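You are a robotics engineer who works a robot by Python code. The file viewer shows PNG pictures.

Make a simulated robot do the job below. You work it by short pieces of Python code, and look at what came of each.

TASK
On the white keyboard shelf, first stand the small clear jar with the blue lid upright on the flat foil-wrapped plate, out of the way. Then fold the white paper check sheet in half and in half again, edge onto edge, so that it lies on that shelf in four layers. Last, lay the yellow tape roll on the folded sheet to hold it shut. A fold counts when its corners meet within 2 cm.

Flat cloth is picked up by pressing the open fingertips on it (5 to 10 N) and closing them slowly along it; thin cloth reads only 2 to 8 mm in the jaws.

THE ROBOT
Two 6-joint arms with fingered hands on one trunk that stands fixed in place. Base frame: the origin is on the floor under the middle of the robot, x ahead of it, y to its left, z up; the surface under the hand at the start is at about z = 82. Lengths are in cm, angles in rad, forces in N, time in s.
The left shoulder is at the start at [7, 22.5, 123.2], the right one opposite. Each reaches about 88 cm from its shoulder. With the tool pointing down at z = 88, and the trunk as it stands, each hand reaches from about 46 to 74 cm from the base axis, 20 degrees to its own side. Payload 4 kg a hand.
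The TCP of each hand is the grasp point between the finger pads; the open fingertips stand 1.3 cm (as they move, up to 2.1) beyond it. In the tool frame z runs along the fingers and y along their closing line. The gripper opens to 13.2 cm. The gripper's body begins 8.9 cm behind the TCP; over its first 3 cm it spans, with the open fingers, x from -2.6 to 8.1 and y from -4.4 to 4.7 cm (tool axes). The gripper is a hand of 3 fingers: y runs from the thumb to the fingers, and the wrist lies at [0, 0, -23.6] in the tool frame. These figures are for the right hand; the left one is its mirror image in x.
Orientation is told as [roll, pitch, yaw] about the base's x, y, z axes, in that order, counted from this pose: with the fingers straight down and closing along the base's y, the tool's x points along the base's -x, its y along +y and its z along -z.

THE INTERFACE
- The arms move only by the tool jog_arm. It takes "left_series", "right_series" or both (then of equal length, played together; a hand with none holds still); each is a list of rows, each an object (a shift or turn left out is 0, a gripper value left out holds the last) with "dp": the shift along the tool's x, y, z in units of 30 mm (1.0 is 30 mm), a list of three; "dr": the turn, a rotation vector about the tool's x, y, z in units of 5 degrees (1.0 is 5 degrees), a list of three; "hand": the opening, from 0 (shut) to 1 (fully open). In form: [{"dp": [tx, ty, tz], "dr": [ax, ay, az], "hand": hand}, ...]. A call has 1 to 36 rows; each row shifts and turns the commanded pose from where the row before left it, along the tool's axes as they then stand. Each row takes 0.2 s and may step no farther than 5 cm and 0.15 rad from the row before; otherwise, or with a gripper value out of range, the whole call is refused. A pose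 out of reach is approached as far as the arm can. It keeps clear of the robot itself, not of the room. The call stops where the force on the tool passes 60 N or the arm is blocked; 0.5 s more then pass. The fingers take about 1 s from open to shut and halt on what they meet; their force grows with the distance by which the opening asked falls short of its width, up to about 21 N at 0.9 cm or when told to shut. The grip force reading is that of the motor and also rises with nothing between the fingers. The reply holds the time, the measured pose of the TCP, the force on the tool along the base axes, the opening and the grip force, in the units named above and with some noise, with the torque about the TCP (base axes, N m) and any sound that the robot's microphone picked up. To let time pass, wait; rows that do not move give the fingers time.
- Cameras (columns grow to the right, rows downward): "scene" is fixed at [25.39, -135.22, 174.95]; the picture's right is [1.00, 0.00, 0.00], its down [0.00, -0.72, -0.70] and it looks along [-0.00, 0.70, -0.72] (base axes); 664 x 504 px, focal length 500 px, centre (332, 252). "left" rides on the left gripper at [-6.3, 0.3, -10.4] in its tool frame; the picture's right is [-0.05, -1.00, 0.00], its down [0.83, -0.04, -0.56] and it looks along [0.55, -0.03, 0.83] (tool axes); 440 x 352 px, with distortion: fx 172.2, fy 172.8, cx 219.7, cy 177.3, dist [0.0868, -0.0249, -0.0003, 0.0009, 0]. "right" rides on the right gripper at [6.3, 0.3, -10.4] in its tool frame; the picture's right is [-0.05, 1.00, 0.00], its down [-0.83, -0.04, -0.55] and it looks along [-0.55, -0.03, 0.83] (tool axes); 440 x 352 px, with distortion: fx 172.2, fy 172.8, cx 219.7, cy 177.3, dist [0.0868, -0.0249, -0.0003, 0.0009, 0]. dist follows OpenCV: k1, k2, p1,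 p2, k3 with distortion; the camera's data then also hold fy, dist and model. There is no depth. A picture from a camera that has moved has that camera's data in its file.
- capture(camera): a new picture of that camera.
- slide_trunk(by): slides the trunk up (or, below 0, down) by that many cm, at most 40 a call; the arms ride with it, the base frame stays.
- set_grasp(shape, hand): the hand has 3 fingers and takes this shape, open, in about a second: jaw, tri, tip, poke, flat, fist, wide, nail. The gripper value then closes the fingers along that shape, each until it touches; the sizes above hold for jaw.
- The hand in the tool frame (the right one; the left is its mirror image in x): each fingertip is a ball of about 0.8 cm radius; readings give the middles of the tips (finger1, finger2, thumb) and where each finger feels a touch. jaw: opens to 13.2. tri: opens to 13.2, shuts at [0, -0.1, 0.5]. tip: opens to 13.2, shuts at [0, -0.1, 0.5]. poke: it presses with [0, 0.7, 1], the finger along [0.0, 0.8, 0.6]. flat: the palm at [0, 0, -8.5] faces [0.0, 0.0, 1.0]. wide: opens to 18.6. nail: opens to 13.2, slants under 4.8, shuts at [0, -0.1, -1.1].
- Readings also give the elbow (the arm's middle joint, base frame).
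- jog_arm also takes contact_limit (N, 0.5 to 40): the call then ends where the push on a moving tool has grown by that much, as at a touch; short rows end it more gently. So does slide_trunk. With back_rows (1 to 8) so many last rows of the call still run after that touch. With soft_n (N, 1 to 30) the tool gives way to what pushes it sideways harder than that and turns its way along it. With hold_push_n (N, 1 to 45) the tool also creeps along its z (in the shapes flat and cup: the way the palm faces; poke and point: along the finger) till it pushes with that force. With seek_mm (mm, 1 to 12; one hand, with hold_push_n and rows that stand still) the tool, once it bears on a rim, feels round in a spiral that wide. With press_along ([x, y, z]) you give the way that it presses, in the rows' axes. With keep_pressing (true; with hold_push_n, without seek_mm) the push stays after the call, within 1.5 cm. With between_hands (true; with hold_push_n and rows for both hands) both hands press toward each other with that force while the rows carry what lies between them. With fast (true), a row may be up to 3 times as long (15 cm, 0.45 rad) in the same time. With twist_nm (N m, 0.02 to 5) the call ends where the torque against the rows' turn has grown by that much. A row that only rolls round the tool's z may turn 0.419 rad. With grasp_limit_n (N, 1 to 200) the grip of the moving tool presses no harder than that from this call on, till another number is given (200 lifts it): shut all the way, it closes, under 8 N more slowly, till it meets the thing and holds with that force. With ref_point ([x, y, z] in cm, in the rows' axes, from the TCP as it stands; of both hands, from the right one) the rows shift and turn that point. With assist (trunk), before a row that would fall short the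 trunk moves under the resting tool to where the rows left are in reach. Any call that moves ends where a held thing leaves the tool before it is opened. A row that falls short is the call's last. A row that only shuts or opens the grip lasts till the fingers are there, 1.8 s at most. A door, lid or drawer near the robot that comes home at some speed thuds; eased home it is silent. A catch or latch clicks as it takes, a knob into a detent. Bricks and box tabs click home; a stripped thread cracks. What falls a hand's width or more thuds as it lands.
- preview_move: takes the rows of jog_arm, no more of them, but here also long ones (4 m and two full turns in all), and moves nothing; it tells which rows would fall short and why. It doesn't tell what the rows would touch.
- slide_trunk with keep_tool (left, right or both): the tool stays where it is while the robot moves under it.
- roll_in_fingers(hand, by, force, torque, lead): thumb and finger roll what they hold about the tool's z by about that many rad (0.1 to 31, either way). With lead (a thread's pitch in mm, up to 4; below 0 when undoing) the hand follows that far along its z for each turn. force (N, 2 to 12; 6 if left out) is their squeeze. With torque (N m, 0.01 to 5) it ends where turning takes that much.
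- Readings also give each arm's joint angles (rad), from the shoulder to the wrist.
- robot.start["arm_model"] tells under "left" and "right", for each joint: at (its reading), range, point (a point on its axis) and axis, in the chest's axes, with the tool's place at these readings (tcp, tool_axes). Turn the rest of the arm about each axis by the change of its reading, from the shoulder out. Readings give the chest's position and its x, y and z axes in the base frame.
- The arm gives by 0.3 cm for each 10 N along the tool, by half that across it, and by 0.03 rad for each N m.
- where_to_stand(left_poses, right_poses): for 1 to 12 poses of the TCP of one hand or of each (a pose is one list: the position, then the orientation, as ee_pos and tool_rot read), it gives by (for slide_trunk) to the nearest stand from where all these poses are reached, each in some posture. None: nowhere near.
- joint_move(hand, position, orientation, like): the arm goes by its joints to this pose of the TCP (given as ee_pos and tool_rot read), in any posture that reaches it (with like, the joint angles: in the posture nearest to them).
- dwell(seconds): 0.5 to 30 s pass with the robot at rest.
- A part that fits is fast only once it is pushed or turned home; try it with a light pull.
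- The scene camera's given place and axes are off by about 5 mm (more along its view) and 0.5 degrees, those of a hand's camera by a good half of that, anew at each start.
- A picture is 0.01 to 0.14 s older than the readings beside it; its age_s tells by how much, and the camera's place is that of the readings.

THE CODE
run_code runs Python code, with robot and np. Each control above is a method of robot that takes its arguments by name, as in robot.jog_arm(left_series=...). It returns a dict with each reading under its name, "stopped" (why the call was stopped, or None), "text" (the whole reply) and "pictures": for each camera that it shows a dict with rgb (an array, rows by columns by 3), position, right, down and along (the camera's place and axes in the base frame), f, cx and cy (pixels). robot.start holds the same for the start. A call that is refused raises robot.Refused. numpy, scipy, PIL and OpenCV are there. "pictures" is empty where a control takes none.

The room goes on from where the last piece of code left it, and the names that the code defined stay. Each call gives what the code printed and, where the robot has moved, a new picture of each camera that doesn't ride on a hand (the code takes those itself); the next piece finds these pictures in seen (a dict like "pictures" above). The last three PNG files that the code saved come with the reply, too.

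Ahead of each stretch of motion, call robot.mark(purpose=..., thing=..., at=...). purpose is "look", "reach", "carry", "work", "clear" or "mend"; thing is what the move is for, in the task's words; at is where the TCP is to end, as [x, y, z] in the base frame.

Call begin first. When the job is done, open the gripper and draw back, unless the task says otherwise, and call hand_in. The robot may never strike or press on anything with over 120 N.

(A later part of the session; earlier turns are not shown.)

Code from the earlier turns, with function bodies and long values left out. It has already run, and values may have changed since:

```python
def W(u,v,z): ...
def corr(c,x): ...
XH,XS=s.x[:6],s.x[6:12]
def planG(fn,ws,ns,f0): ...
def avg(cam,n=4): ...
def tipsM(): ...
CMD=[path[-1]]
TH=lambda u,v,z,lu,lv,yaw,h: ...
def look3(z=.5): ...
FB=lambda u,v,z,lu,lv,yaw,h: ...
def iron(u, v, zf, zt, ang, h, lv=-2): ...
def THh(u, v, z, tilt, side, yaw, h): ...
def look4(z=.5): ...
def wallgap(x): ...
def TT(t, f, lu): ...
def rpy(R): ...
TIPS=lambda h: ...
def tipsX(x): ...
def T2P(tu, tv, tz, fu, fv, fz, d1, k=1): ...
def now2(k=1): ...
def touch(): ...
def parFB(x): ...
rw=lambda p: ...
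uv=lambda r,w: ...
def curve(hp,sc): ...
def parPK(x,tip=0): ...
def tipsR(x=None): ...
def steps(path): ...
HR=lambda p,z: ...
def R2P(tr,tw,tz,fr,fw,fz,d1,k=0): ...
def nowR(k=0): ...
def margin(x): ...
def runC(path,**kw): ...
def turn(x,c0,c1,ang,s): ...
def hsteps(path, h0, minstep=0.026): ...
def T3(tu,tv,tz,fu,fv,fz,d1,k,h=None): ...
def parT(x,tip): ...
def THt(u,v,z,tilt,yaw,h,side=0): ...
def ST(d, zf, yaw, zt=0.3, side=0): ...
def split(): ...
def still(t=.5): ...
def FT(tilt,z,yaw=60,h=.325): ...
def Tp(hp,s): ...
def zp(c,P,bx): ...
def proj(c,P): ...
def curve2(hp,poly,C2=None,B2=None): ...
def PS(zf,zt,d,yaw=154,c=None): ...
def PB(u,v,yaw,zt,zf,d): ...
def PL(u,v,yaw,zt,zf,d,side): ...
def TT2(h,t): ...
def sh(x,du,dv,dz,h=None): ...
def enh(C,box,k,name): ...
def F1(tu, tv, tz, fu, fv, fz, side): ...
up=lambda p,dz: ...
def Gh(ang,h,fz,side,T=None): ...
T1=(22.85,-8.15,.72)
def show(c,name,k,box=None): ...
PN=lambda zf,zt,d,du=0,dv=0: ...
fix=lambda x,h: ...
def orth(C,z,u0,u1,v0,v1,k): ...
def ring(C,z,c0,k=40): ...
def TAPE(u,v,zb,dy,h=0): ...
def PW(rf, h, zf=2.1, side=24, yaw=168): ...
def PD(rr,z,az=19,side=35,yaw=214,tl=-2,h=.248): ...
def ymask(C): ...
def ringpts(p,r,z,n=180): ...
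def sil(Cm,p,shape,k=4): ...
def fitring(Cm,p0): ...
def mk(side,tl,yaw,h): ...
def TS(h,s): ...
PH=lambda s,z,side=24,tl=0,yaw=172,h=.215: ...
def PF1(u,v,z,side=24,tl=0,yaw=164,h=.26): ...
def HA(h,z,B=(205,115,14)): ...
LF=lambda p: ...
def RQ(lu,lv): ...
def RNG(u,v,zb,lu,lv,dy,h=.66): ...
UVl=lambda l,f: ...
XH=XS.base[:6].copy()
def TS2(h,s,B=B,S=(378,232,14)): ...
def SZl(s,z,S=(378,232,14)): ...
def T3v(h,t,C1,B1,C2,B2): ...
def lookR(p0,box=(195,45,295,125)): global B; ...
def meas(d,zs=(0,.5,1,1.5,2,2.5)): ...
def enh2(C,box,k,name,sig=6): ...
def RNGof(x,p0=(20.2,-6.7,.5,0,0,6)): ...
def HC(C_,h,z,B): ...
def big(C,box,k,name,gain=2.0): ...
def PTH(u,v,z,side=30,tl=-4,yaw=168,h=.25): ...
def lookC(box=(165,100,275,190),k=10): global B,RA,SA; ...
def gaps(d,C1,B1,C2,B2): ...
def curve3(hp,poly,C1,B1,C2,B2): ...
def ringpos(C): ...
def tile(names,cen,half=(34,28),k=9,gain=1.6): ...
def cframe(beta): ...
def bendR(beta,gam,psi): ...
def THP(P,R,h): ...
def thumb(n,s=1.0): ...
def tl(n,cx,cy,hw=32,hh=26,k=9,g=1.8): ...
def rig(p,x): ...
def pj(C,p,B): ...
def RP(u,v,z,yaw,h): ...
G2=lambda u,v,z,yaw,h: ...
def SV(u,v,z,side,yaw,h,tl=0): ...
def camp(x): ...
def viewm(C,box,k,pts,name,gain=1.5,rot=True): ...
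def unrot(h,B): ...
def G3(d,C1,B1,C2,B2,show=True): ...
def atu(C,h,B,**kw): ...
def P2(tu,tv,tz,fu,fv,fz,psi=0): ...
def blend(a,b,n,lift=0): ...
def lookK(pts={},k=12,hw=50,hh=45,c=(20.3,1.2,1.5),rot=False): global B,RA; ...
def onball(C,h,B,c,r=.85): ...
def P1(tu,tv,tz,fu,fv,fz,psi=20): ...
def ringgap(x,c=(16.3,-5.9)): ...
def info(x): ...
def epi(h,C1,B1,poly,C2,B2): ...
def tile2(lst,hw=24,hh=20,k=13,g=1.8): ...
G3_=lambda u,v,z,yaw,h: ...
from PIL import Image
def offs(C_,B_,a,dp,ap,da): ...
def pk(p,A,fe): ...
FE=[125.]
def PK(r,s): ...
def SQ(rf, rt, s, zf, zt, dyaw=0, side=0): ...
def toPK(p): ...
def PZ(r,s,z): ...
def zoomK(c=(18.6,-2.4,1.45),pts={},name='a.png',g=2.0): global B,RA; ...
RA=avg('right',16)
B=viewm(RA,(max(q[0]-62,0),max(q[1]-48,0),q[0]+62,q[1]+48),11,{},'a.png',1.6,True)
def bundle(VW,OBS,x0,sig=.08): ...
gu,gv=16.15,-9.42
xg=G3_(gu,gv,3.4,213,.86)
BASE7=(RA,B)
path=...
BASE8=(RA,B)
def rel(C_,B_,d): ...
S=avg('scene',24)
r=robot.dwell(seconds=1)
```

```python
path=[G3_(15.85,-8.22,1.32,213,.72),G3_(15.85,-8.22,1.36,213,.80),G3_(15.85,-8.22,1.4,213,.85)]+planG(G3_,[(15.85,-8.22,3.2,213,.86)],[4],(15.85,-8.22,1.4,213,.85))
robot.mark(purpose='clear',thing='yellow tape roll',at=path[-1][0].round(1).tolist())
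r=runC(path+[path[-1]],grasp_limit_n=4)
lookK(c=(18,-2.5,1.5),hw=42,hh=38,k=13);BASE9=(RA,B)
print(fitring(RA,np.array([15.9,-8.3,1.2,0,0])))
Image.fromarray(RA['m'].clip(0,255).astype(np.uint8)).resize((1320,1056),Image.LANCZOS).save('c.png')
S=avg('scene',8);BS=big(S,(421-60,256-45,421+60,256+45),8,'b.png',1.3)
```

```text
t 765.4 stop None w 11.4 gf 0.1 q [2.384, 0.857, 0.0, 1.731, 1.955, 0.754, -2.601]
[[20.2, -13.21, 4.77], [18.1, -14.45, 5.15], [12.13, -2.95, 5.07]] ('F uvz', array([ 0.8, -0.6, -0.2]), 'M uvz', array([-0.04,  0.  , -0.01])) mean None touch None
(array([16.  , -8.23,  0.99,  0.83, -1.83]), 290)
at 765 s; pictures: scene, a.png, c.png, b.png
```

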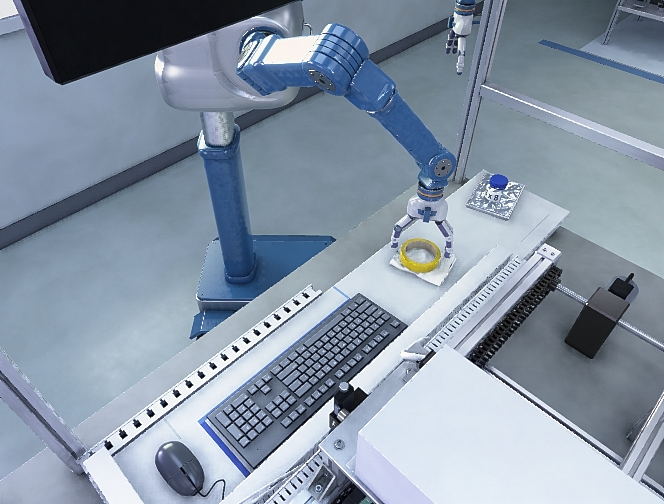

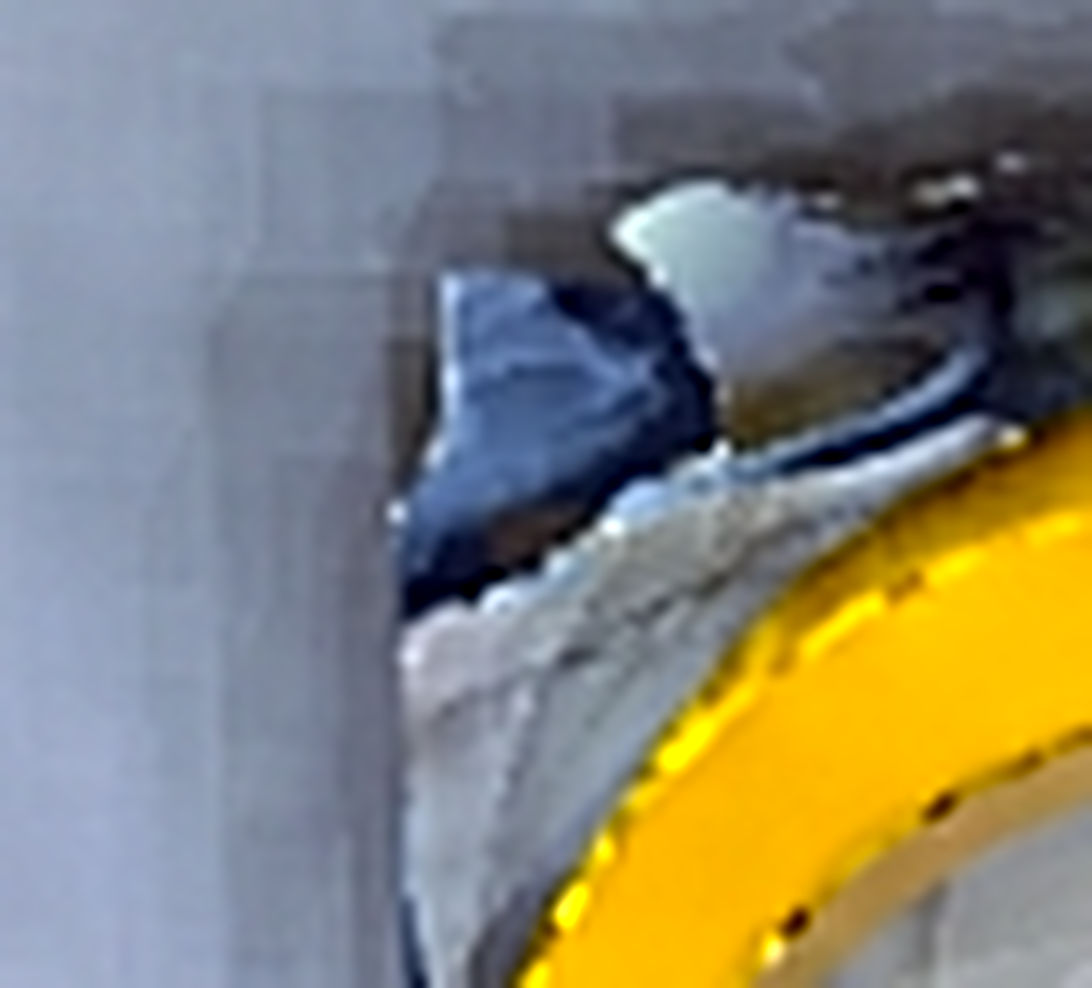

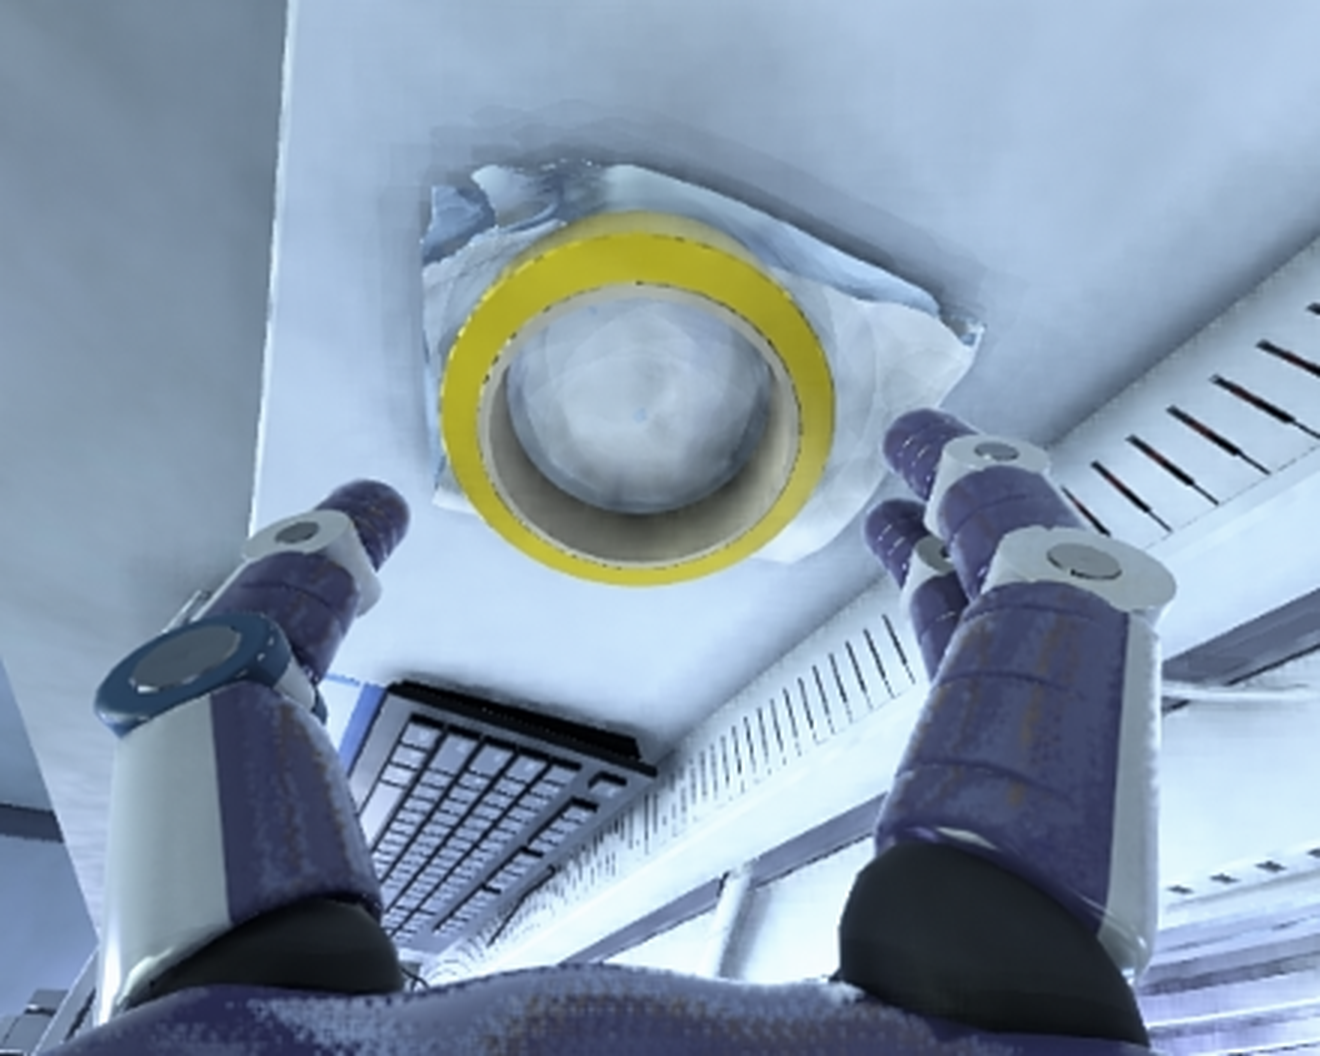

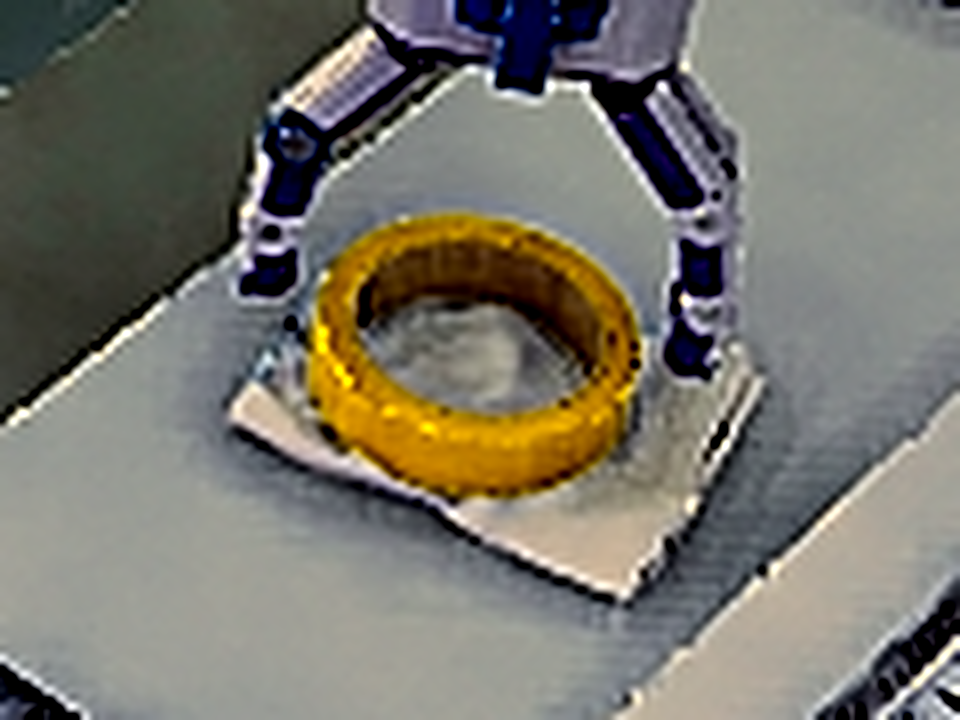

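```python
rel(*BASE9,{'A':((443,272),1.2),'Ap':((485,535),1.0),'Dp':((612,232),1.5),'Da':((405,630),2.1)})
RC=(16.0,-8.27);PA=np.array([18.55,-1.7]);FE[0]=103.
xh=SQ(-10.8,2.5,-1.6,4.1,4.5)
path=blend(CMD[0],xh,19,.8)
print(min(margin(x)[0] for x in path),steps(path),[ringgap(x,RC) for x in path],min(wallgap(x) for x in path))
robot.mark(purpose='mend',thing='corner of the folded paper check sheet',at=path[-1][0].round(1).tolist())
r=runC(path+[path[-1]],grasp_limit_n=4)
zoomK(c=(18.4,-2.2,1.45));BASE10=(RA,B)
Image.fromarray(RA['m'].clip(0,255).astype(np.uint8)).resize((1320,1056),Image.LANCZOS).save('b.png')
```

```text
{'A': [0.0, 0.0, 1.2], 'Ap': [-1.14, -0.41, 1.0], 'Dp': [0.68, -0.73, 1.5], 'Da': [-1.36, -0.37, 2.1]} A [18.58 -1.69  1.2 ]
{'A-Ap': 1.23, 'A-Dp': 1.04, 'A-Da': 1.67, 'Ap-Dp': 1.91, 'Ap-Da': 1.12, 'Dp-Da': 2.16}
0.41 0.127 [1.32, 1.29, 1.27, 1.26, 1.26, 1.27, 1.29, 1.3, 1.28, 1.22, 1.12, 1.0, 0.89, 0.85, 0.92, 1.09, 1.33, 1.58, 1.81] 5.82
t 769.7 stop None w 11.54 gf 0.0 q [2.552, 1.162, 0.0, 1.845, 1.799, 0.859, -0.693]
[[8.59, -6.98, 3.97], [8.18, -4.64, 3.83], [21.25, -2.88, 4.36]] ('F uvz', array([-0.6,  0. , -0.6]), 'M uvz', array([-0.03,  0.01,  0.  ])) mean None touch None
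at 770 s; pictures: scene, a.png, b.png
```

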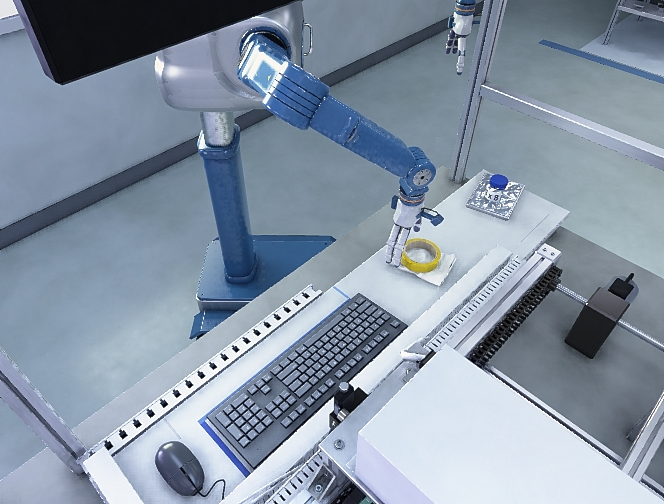

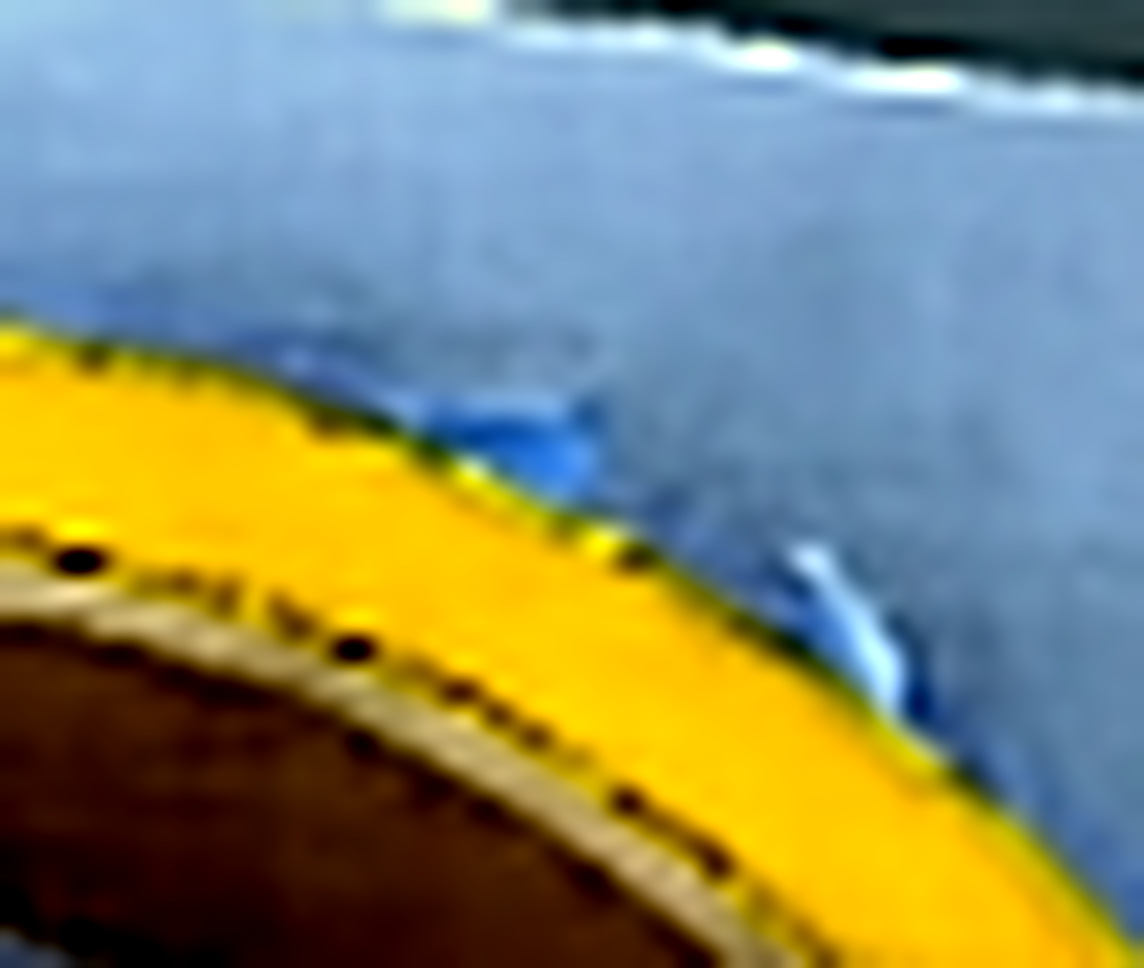

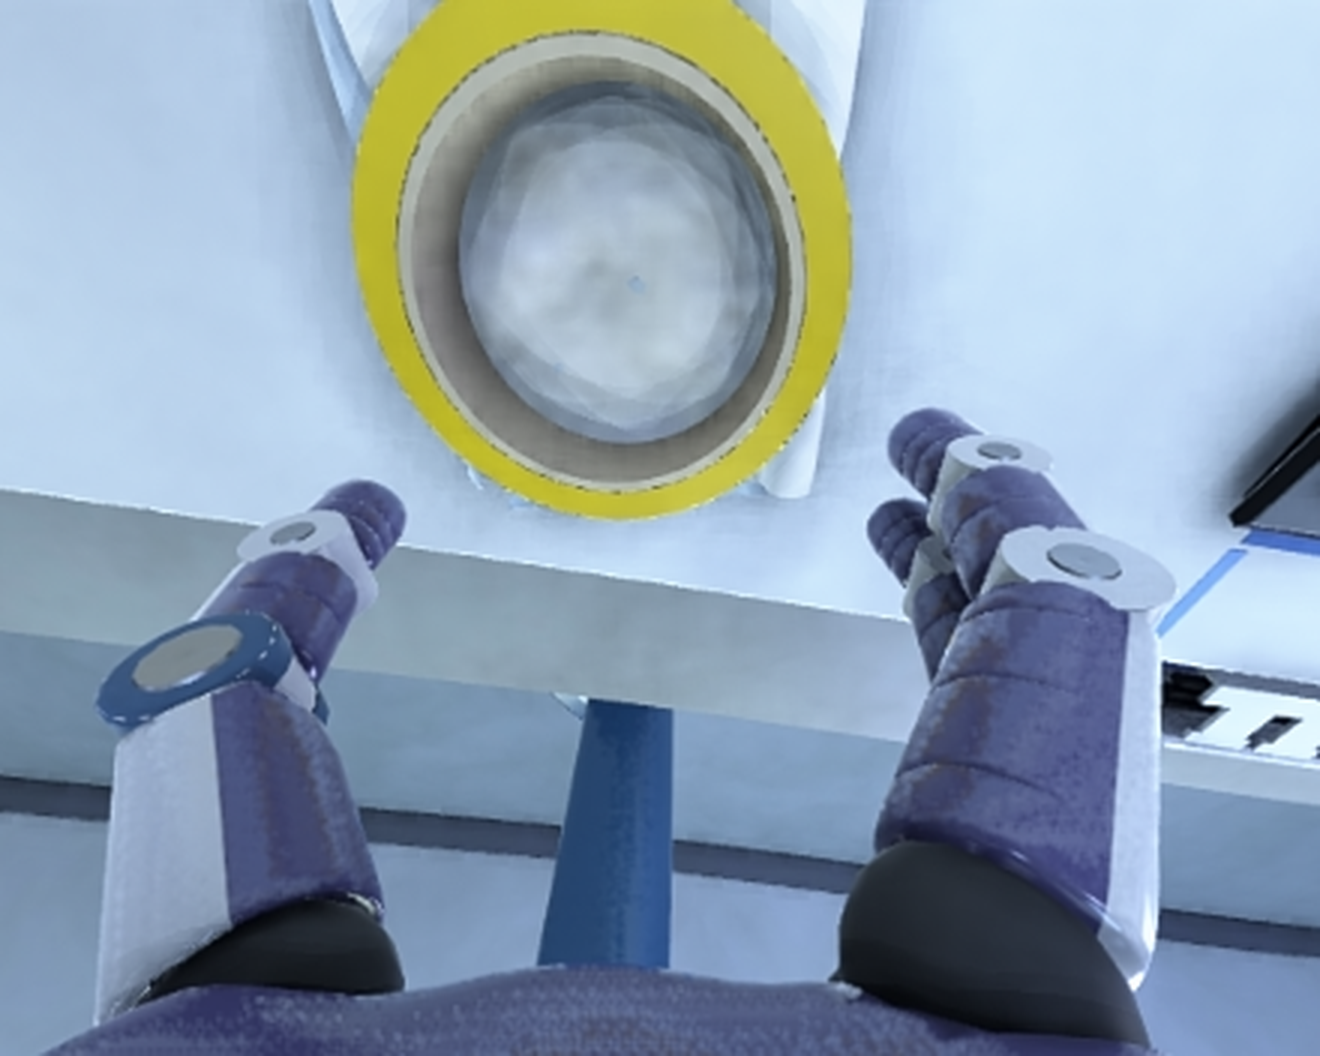

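```python
P=G3({'A':((443,272),(603,400)),'Dp':((612,232),(795,545)),'Da':((405,630),(350,340)),'bk':((720,182),(900,680))},*BASE9,*BASE10)
for n,p in P.items(): print(n,toPK(p),p[2])
for n,h,z in (('E',(808,495),1.2),('n1',(826,400),1.0)):
    p=HC(RA,h,z,(0,0,3));print(n,p,toPK(p))
print([toPK(t).tolist()+[t[2]] for t in tipsM()]);print(fitring(RA,np.array([16,-8.3,1.1,0,0])))
```

```text
A [18.65, -1.74, 1.38] 0.01
Dp [19.34, -2.48, 1.69] 0.04
Da [17.36, -2.17, 2.29] 0.09
bk [19.78, -2.88, 1.5] 0.08
A Dp 3D 1.06  2D 1.01
A Da 3D 1.64  2D 1.36
Dp Da 3D 2.09  2D 2.00
A [ 0.09 -0.06] 1.38
Dp [ 0.59 -0.94] 1.69
Da [-1.27 -0.19] 2.29
bk [ 0.93 -1.43] 1.5
E [9.52, -3.89] [-9.29 -0.1 ]
n1 [9.96, -6.77] [-9.51 -3.01]
[[-10.89, -2.9, 3.97], [-10.77, -0.53, 3.83], [2.37, -1.76, 4.36]]
(array([16.05, -8.44,  1.19, -1.68,  1.08]), 728)
at 770 s; pictures: none, as the robot has not moved
```

```python
path=planG(SQ,[(-10.75,2.5,-1.45,1.1,1.55),(-10.45,1.8,-1.42,1.05,1.5),(-10.38,.62,-1.42,1.05,1.5)],[6,2,4],(-10.8,2.5,-1.6,4.1,4.5))
print([ringgap(x,RC) for x in path])
robot.mark(purpose='work',thing='corner of the folded paper check sheet',at=path[-1][0].round(1).tolist())
r=runC(path+[path[-1]]*2,grasp_limit_n=4)
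print([toPK(t).tolist()+[t[2]] for t in tipsM()])
zoomK(c=(18.3,-2.4,1.45),pts={'th':tipsM()[2],'A':(18.65,-1.74,1.3)})
Image.fromarray(RA['m'].clip(0,255).astype(np.uint8)).resize((1320,1056),Image.LANCZOS).save('b.png')
S=avg('scene',8);BS=big(S,(421-60,256-45,421+60,256+45),8,'c.png',1.3)
```

```text
[1.76, 1.77, 1.77, 1.77, 1.77, 1.76, 1.64, 1.43, 1.18, 0.95, 0.73, 0.54]
t 772.9 stop None w 8.81 gf 1.7 q [2.45, 1.15, 0.0, 1.815, 1.801, 0.757, -0.714]
[[9.23, -6.71, 1.07], [8.77, -4.34, 1.05], [19.08, -3.21, 1.49]] ('F uvz', array([0.1, 0.7, 0.4]), 'M uvz', array([0.01, 0.01, 0.03])) mean [0.02, 0.36, 0.03] touch None
[[-10.21, -2.79, 1.07], [-10.12, -0.37, 1.05], [0.18, -1.59, 1.49]]
at 773 s; pictures: scene, a.png, b.png, c.png
```

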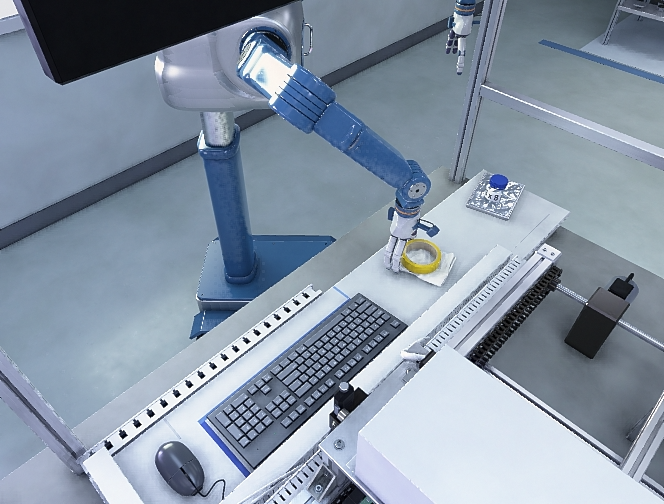

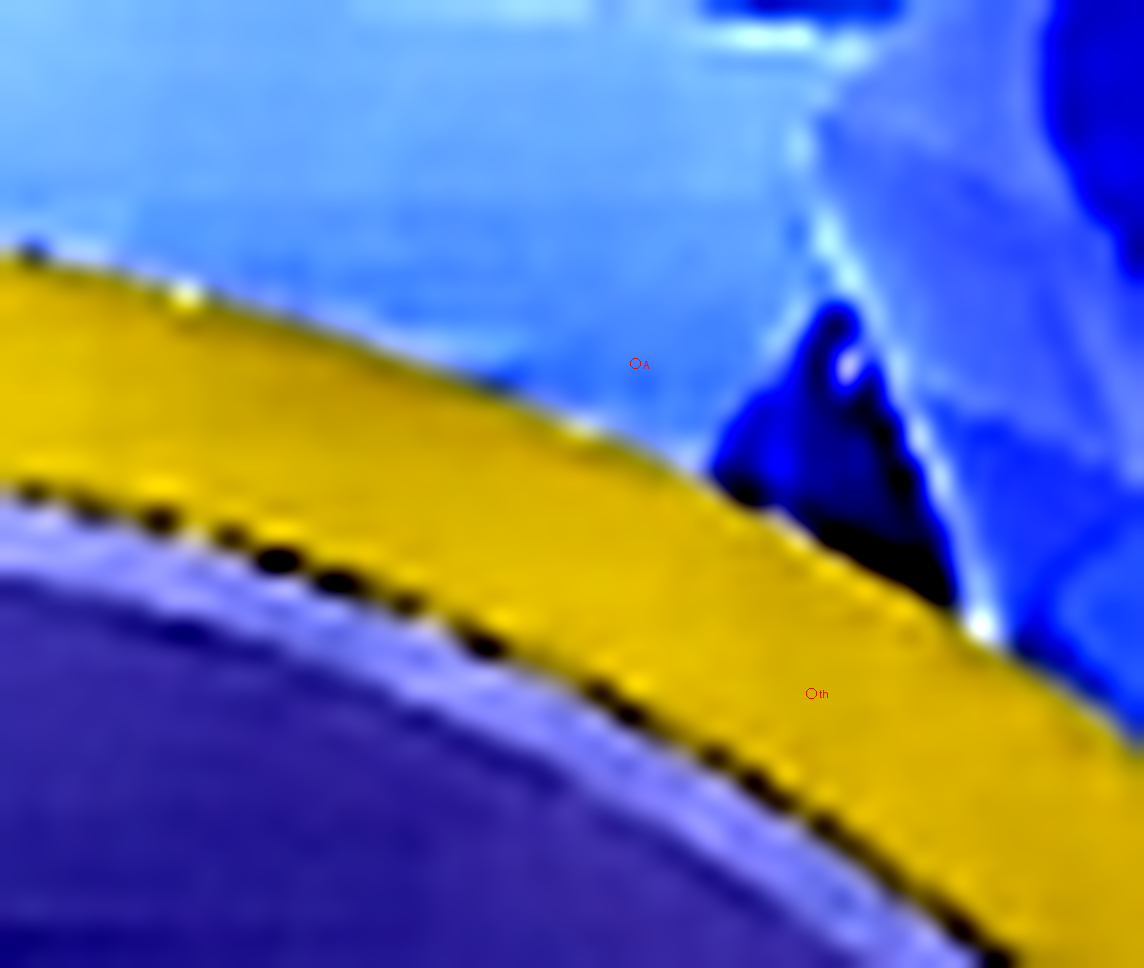

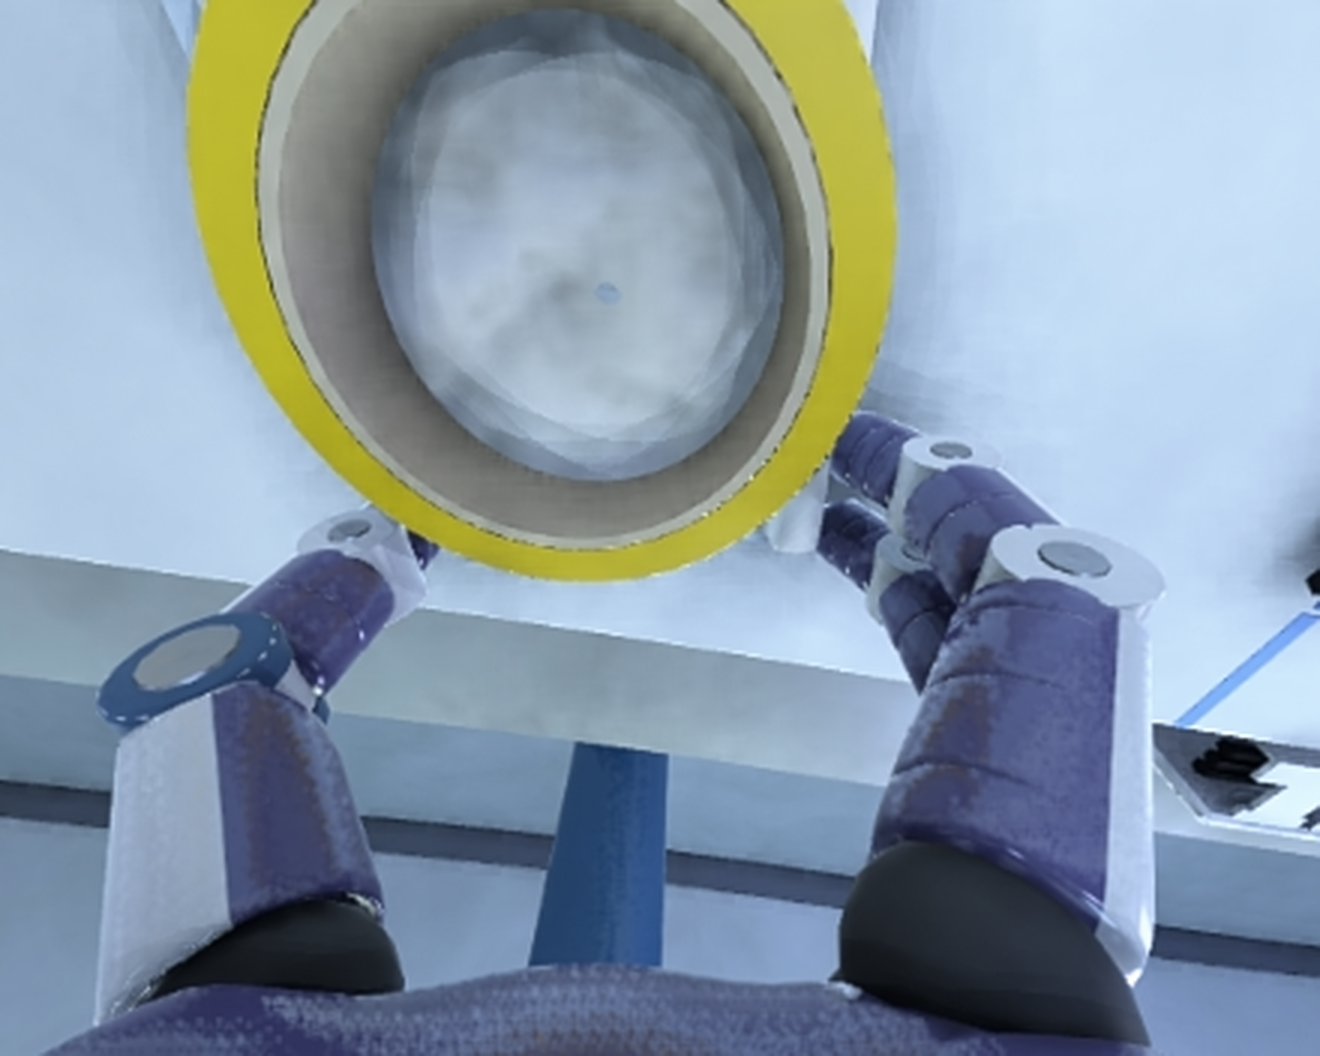

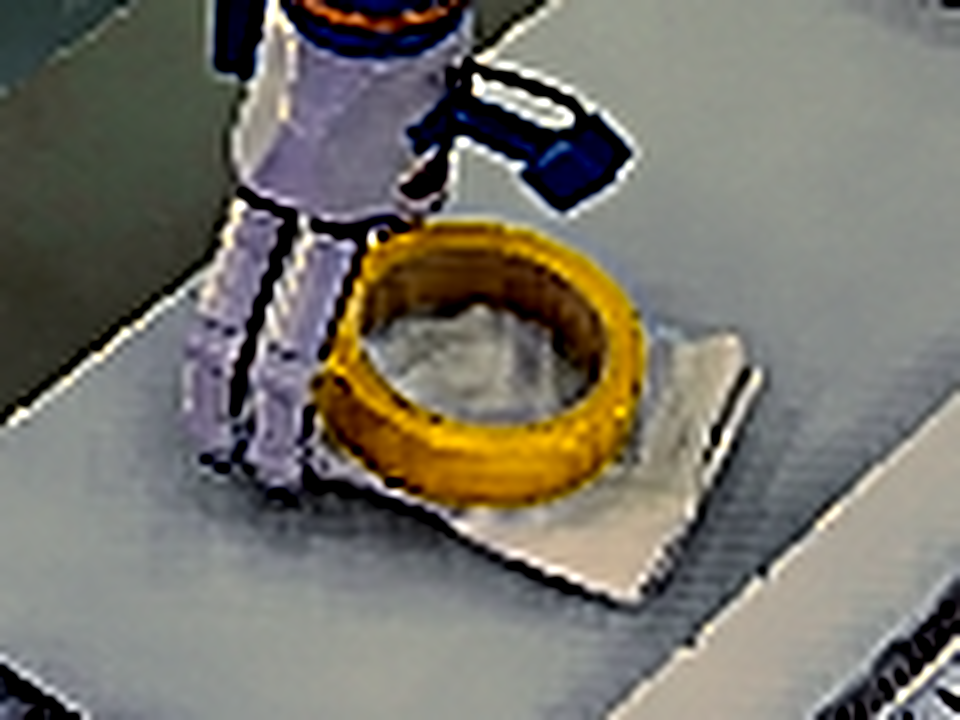

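```python
path=planG(SQ,[(-10.5,1.5,-1.3,1.05,1.55),(-10.7,2.6,-1.2,1.3,1.8),(-10.0,3.3,0.0,4.6,5.0)],[3,2,5],(-10.38,.62,-1.42,1.05,1.5))
print([ringgap(x,RC) for x in path],min(margin(x)[0] for x in path))
robot.mark(purpose='clear',thing='corner of the folded paper check sheet',at=path[-1][0].round(1).tolist())
r=runC(path+[path[-1]],grasp_limit_n=4)
zoomK(c=(18.3,-2.3,1.45));BASE11=(RA,B)
Image.fromarray(RA['m'].clip(0,255).astype(np.uint8)).resize((1320,1056),Image.LANCZOS).save('b.png')
print(fitring(RA,np.array([16,-8.4,1.1,0,0])))
```

```text
[0.71, 0.96, 1.27, 1.73, 1.83, 1.86, 1.88, 1.89, 1.89, 2.08] 0.35
t 775.6 stop None w 11.53 gf 0.0 q [2.611, 1.211, 0.0, 1.916, 1.714, 0.918, -0.618]
[[9.01, -5.35, 4.58], [8.53, -3.01, 4.71], [21.52, -1.26, 5.15]] ('F uvz', array([-0.1, -0.8, -0.4]), 'M uvz', array([ 0.01,  0.  , -0.01])) mean None touch None
(array([15.89, -8.92,  1.12,  3.05,  1.6 ]), 581)
at 776 s; pictures: scene, a.png, b.png
```

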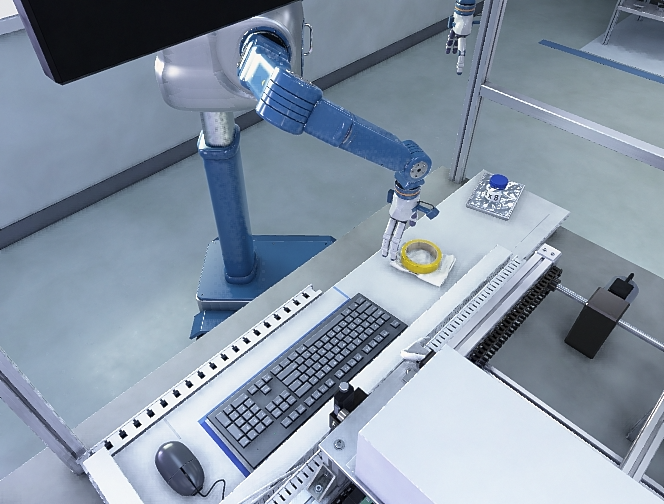

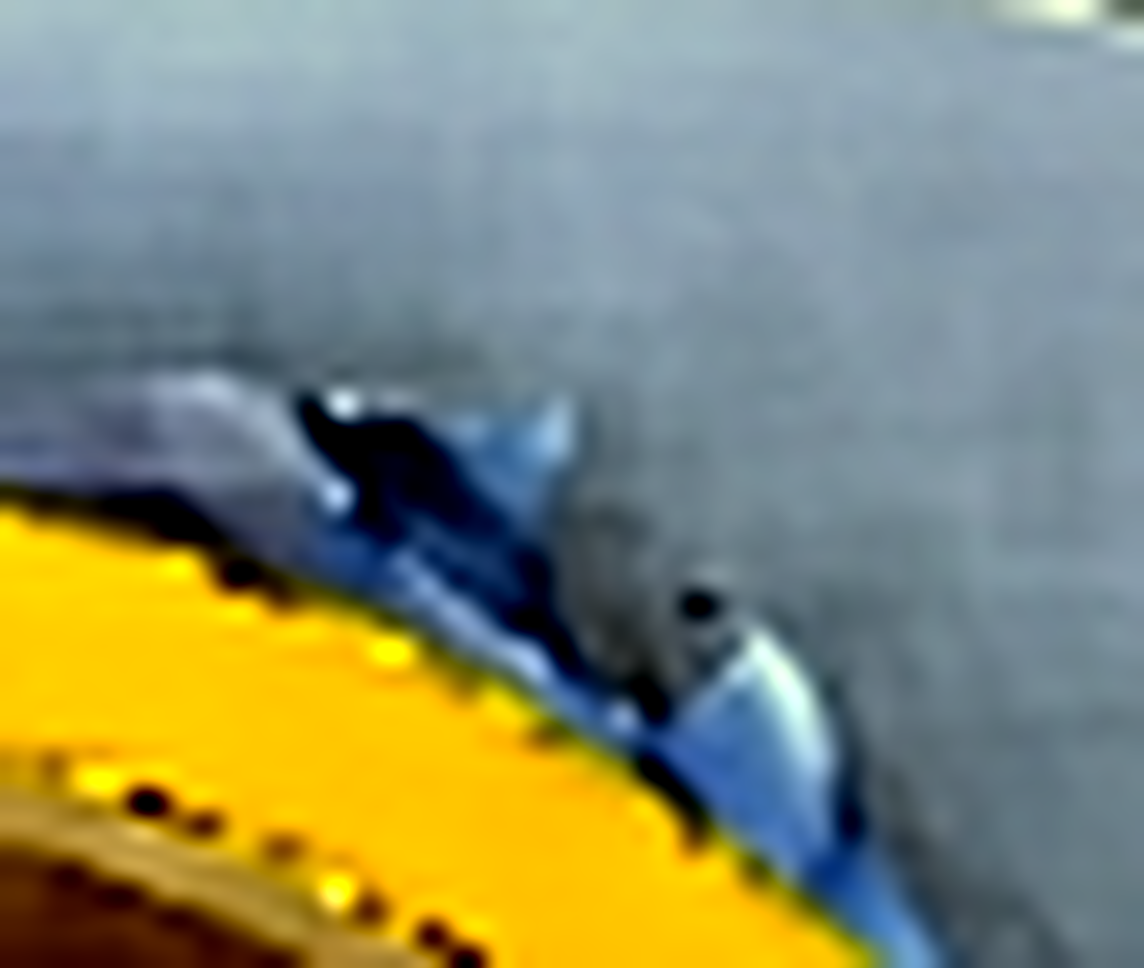

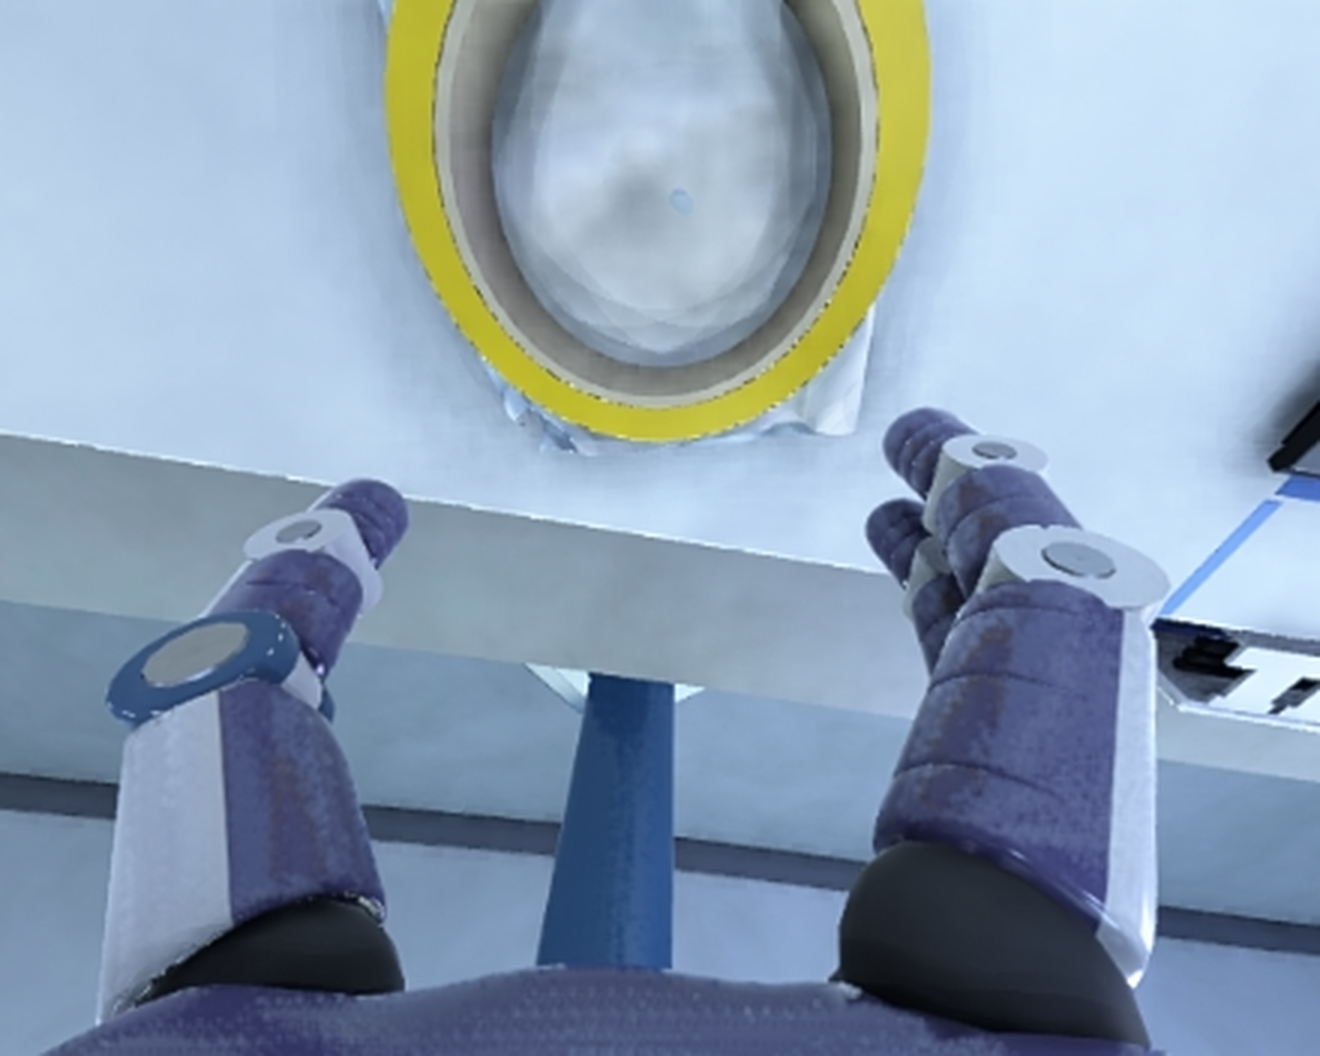

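```python
for dp in ((685,590),(755,625)):
  for zd,za in ((1.7,2.35),(1.4,2.2),(2.0,2.5)):
    rel(RA,B,{'A':(unrot((568,400),B),1.3),'Dp':(unrot(dp,B),zd),'Da':(unrot((235,378),B),za)})
RA=avg('right',32);q=np.ravel(proj(RA,W(18.6,-2.6,83.6))).astype(int)
Bz=viewm(RA,(q[0]-16,q[1]-14,q[0]+16,q[1]+14),34,{},'a.png',2.6,True)
```

```text
{'A': [0.0, 0.0, 1.3], 'Dp': [0.4, -0.93, 1.7], 'Da': [-1.48, -0.69, 2.35]} A [18.37 -1.92  1.3 ]
{'A-Dp': 1.09, 'A-Da': 1.94, 'Dp-Da': 2.0}
{'A': [0.0, 0.0, 1.3], 'Dp': [0.47, -0.79, 1.4], 'Da': [-1.47, -0.62, 2.2]} A [18.37 -1.92  1.3 ]
{'A-Dp': 0.92, 'A-Da': 1.83, 'Dp-Da': 2.11}
{'A': [0.0, 0.0, 1.3], 'Dp': [0.33, -1.07, 2.0], 'Da': [-1.5, -0.77, 2.5]} A [18.37 -1.92  1.3 ]
{'A-Dp': 1.32, 'A-Da': 2.07, 'Dp-Da': 1.92}
{'A': [0.0, 0.0, 1.3], 'Dp': [0.68, -1.03, 1.7], 'Da': [-1.48, -0.69, 2.35]} A [18.37 -1.92  1.3 ]
{'A-Dp': 1.3, 'A-Da': 1.94, 'Dp-Da': 2.28}
{'A': [0.0, 0.0, 1.3], 'Dp': [0.75, -0.89, 1.4], 'Da': [-1.47, -0.62, 2.2]} A [18.37 -1.92  1.3 ]
{'A-Dp': 1.17, 'A-Da': 1.83, 'Dp-Da': 2.38}
{'A': [0.0, 0.0, 1.3], 'Dp': [0.6, -1.16, 2.0], 'Da': [-1.5, -0.77, 2.5]} A [18.37 -1.92  1.3 ]
{'A-Dp': 1.48, 'A-Da': 2.07, 'Dp-Da': 2.19}
at 776 s; pictures: a.png
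```

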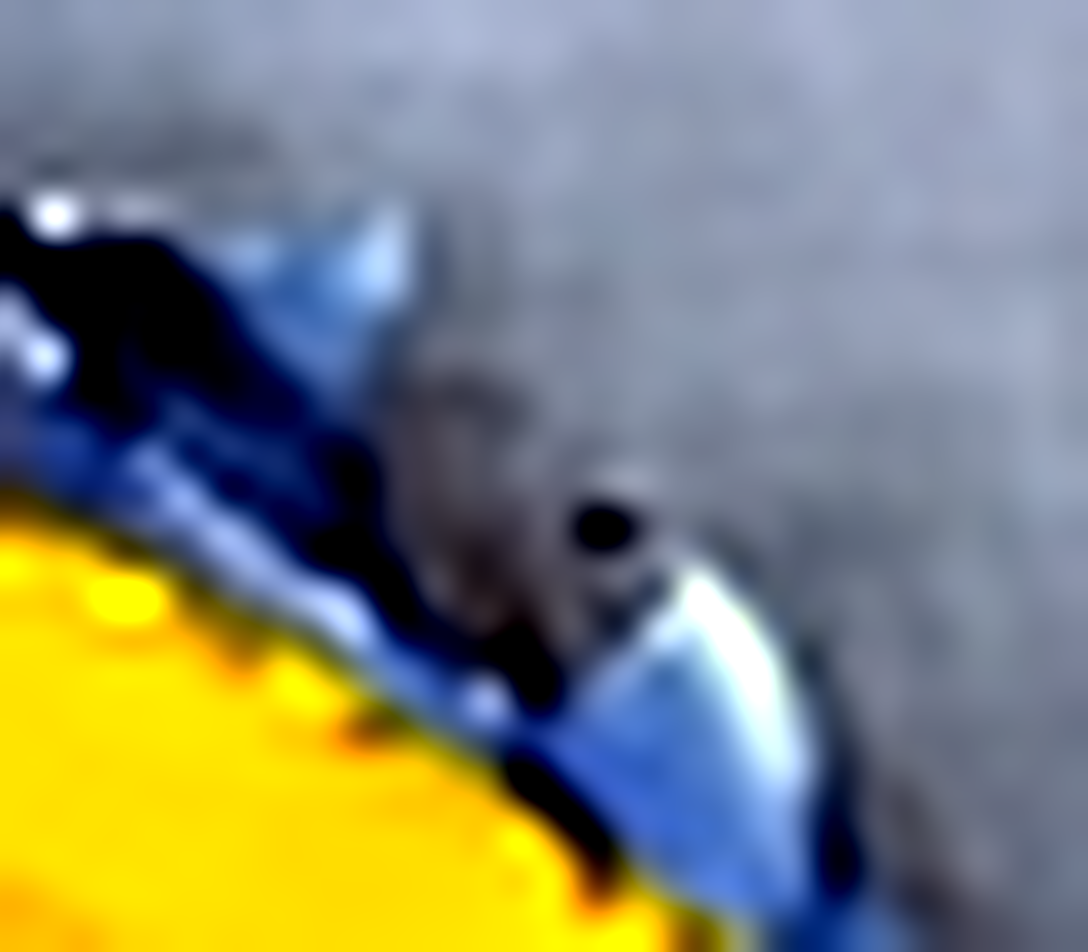

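```python
RC=(15.9,-8.85)
V1_=SV(16.3,-5.6,6.05,25,198,.55);V2_=SV(14.5,-4.8,6.1,68,208,.35);V3_=SV(12.0,-4.7,6.05,62,228,.35)
def shot(c,hw,hh,k,name,g=1.6):
    C_=avg('right',16);q=np.ravel(proj(C_,W(c[0],c[1],82.15+c[2]))).astype(int)
    return C_,viewm(C_,(max(q[0]-hw,0),max(q[1]-hh,0),q[0]+hw,q[1]+hh),k,{},name,g,True)
p1=blend(CMD[0],V1_,16,.4);p2=blend(V1_,V2_,10,.2);p3=blend(V2_,V3_,6,.1)
for p in (p1,p2,p3): print(min(margin(x)[0] for x in p),steps(p),min(ringgap(x,RC) for x in p),min(wallgap(x) for x in p))
assert min(ringgap(x,RC) for x in p1+p2+p3)>.3
robot.mark(purpose='look',thing='corners of the folded paper check sheet',at=V3_[0].round(1).tolist())
cc=(18.1,-2.5,1.6)
r=runC(p1+[p1[-1]],grasp_limit_n=4);T1=shot(cc,36,32,16,'a.png',1.7)
print(fitring(T1[0],np.array([15.9,-8.85,1.1,0,0])))
r=runC(p2+[p2[-1]],grasp_limit_n=4);T2=shot(cc,55,45,11,'b.png')
r=runC(p3+[p3[-1]],grasp_limit_n=4);T3=shot(cc,62,50,11,'c.png')
```

```text
0.38 0.133 0.74 10.28
0.51 1.726 0.45 10.78
0.49 2.124 0.41 12.19
t 779.3 stop None w 7.23 gf 0.1 q [2.257, 0.536, 0.0, 1.773, 1.962, 0.836, -2.079]
[[18.56, -9.72, 5.02], [16.48, -10.34, 6.03], [14.76, -1.45, 5.51]] ('F uvz', array([-0.2, -0.5,  0.3]), 'M uvz', array([-0.02, -0.01,  0.04])) mean None touch None
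Traceback (most recent call last):
  File "code610", line 11, in <module>
    r=runC(p1+[p1[-1]],grasp_limit_n=4);T1=shot(cc,36,32,16,'a.png',1.7)
                                           ~~~~^^^^^^^^^^^^^^^^^^^^^^^^^
  File "code610", line 4, in shot
    C_=avg('right',16);q=np.ravel(proj(C_,W(c[0],c[1],82.15+c[2]))).astype(int)
  File "code151", line 2, in avg
    cs=[cap(cam) if cam!='right' else cap() for _ in range(n)];c=dict(cs[0]);c['m']=np.mean([x['rgb'].astype(float) for x in cs],0);return c
                                      ~~~^^
  File "code28", line 34, in cap
    def cap(name='right'): return cc(robot.capture(camera=name)['pictures'][name])
                                  ~~^^^^^^^^^^^^^^^^^^^^^^^^^^^^^^^^^^^^^^^^^^^^^^
TypeError: 'tuple' object is not callable
at 779 s; pictures: scene
```

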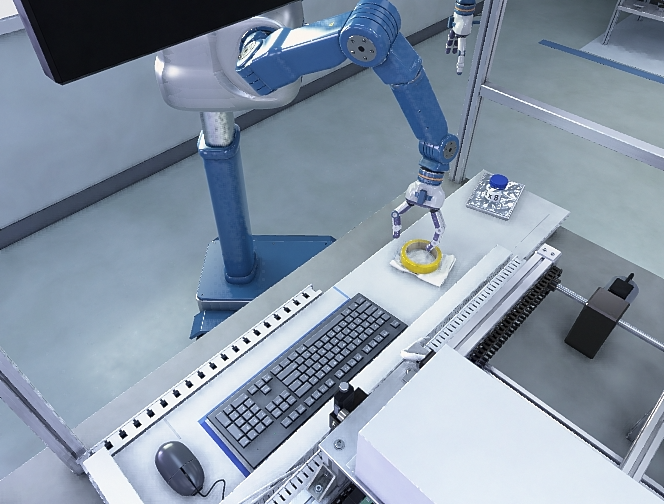

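```python
CK=cc
def cc(c): return corr(c,XH if 'dist' in c else XS)
T1=shot(CK,36,32,16,'a.png',1.7)
print(fitring(T1[0],np.array([15.9,-8.85,1.1,0,0])))
r=runC(p2+[p2[-1]],grasp_limit_n=4);T2=shot(CK,55,45,11,'b.png')
r=runC(p3+[p3[-1]],grasp_limit_n=4);T3=shot(CK,62,50,11,'c.png')
```

```text
(array([16.02, -8.74,  1.03,  0.56, -1.02]), 177)
t 781.7 stop None w 4.64 gf 0.2 q [1.871, 0.106, 0.0, 1.648, 1.826, 1.264, -1.763]
[[15.78, -7.71, 4.79], [15.0, -8.03, 7.02], [12.5, -2.27, 5.8]] ('F uvz', array([-0.4,  0.1,  0.7]), 'M uvz', array([0.01, 0.02, 0.01])) mean None touch None
t 783.4 stop None w 4.64 gf 0.0 q [1.995, 0.251, 0.0, 2.019, 1.276, 1.192, -1.532]
[[14.24, -6.9, 4.78], [13.49, -7.59, 6.95], [9.27, -2.92, 5.79]] ('F uvz', array([-0.4, -0.3, -0.2]), 'M uvz', array([ 0.03, -0.01,  0.01])) mean None touch None
at 783 s; pictures: scene, a.png, b.png, c.png
```

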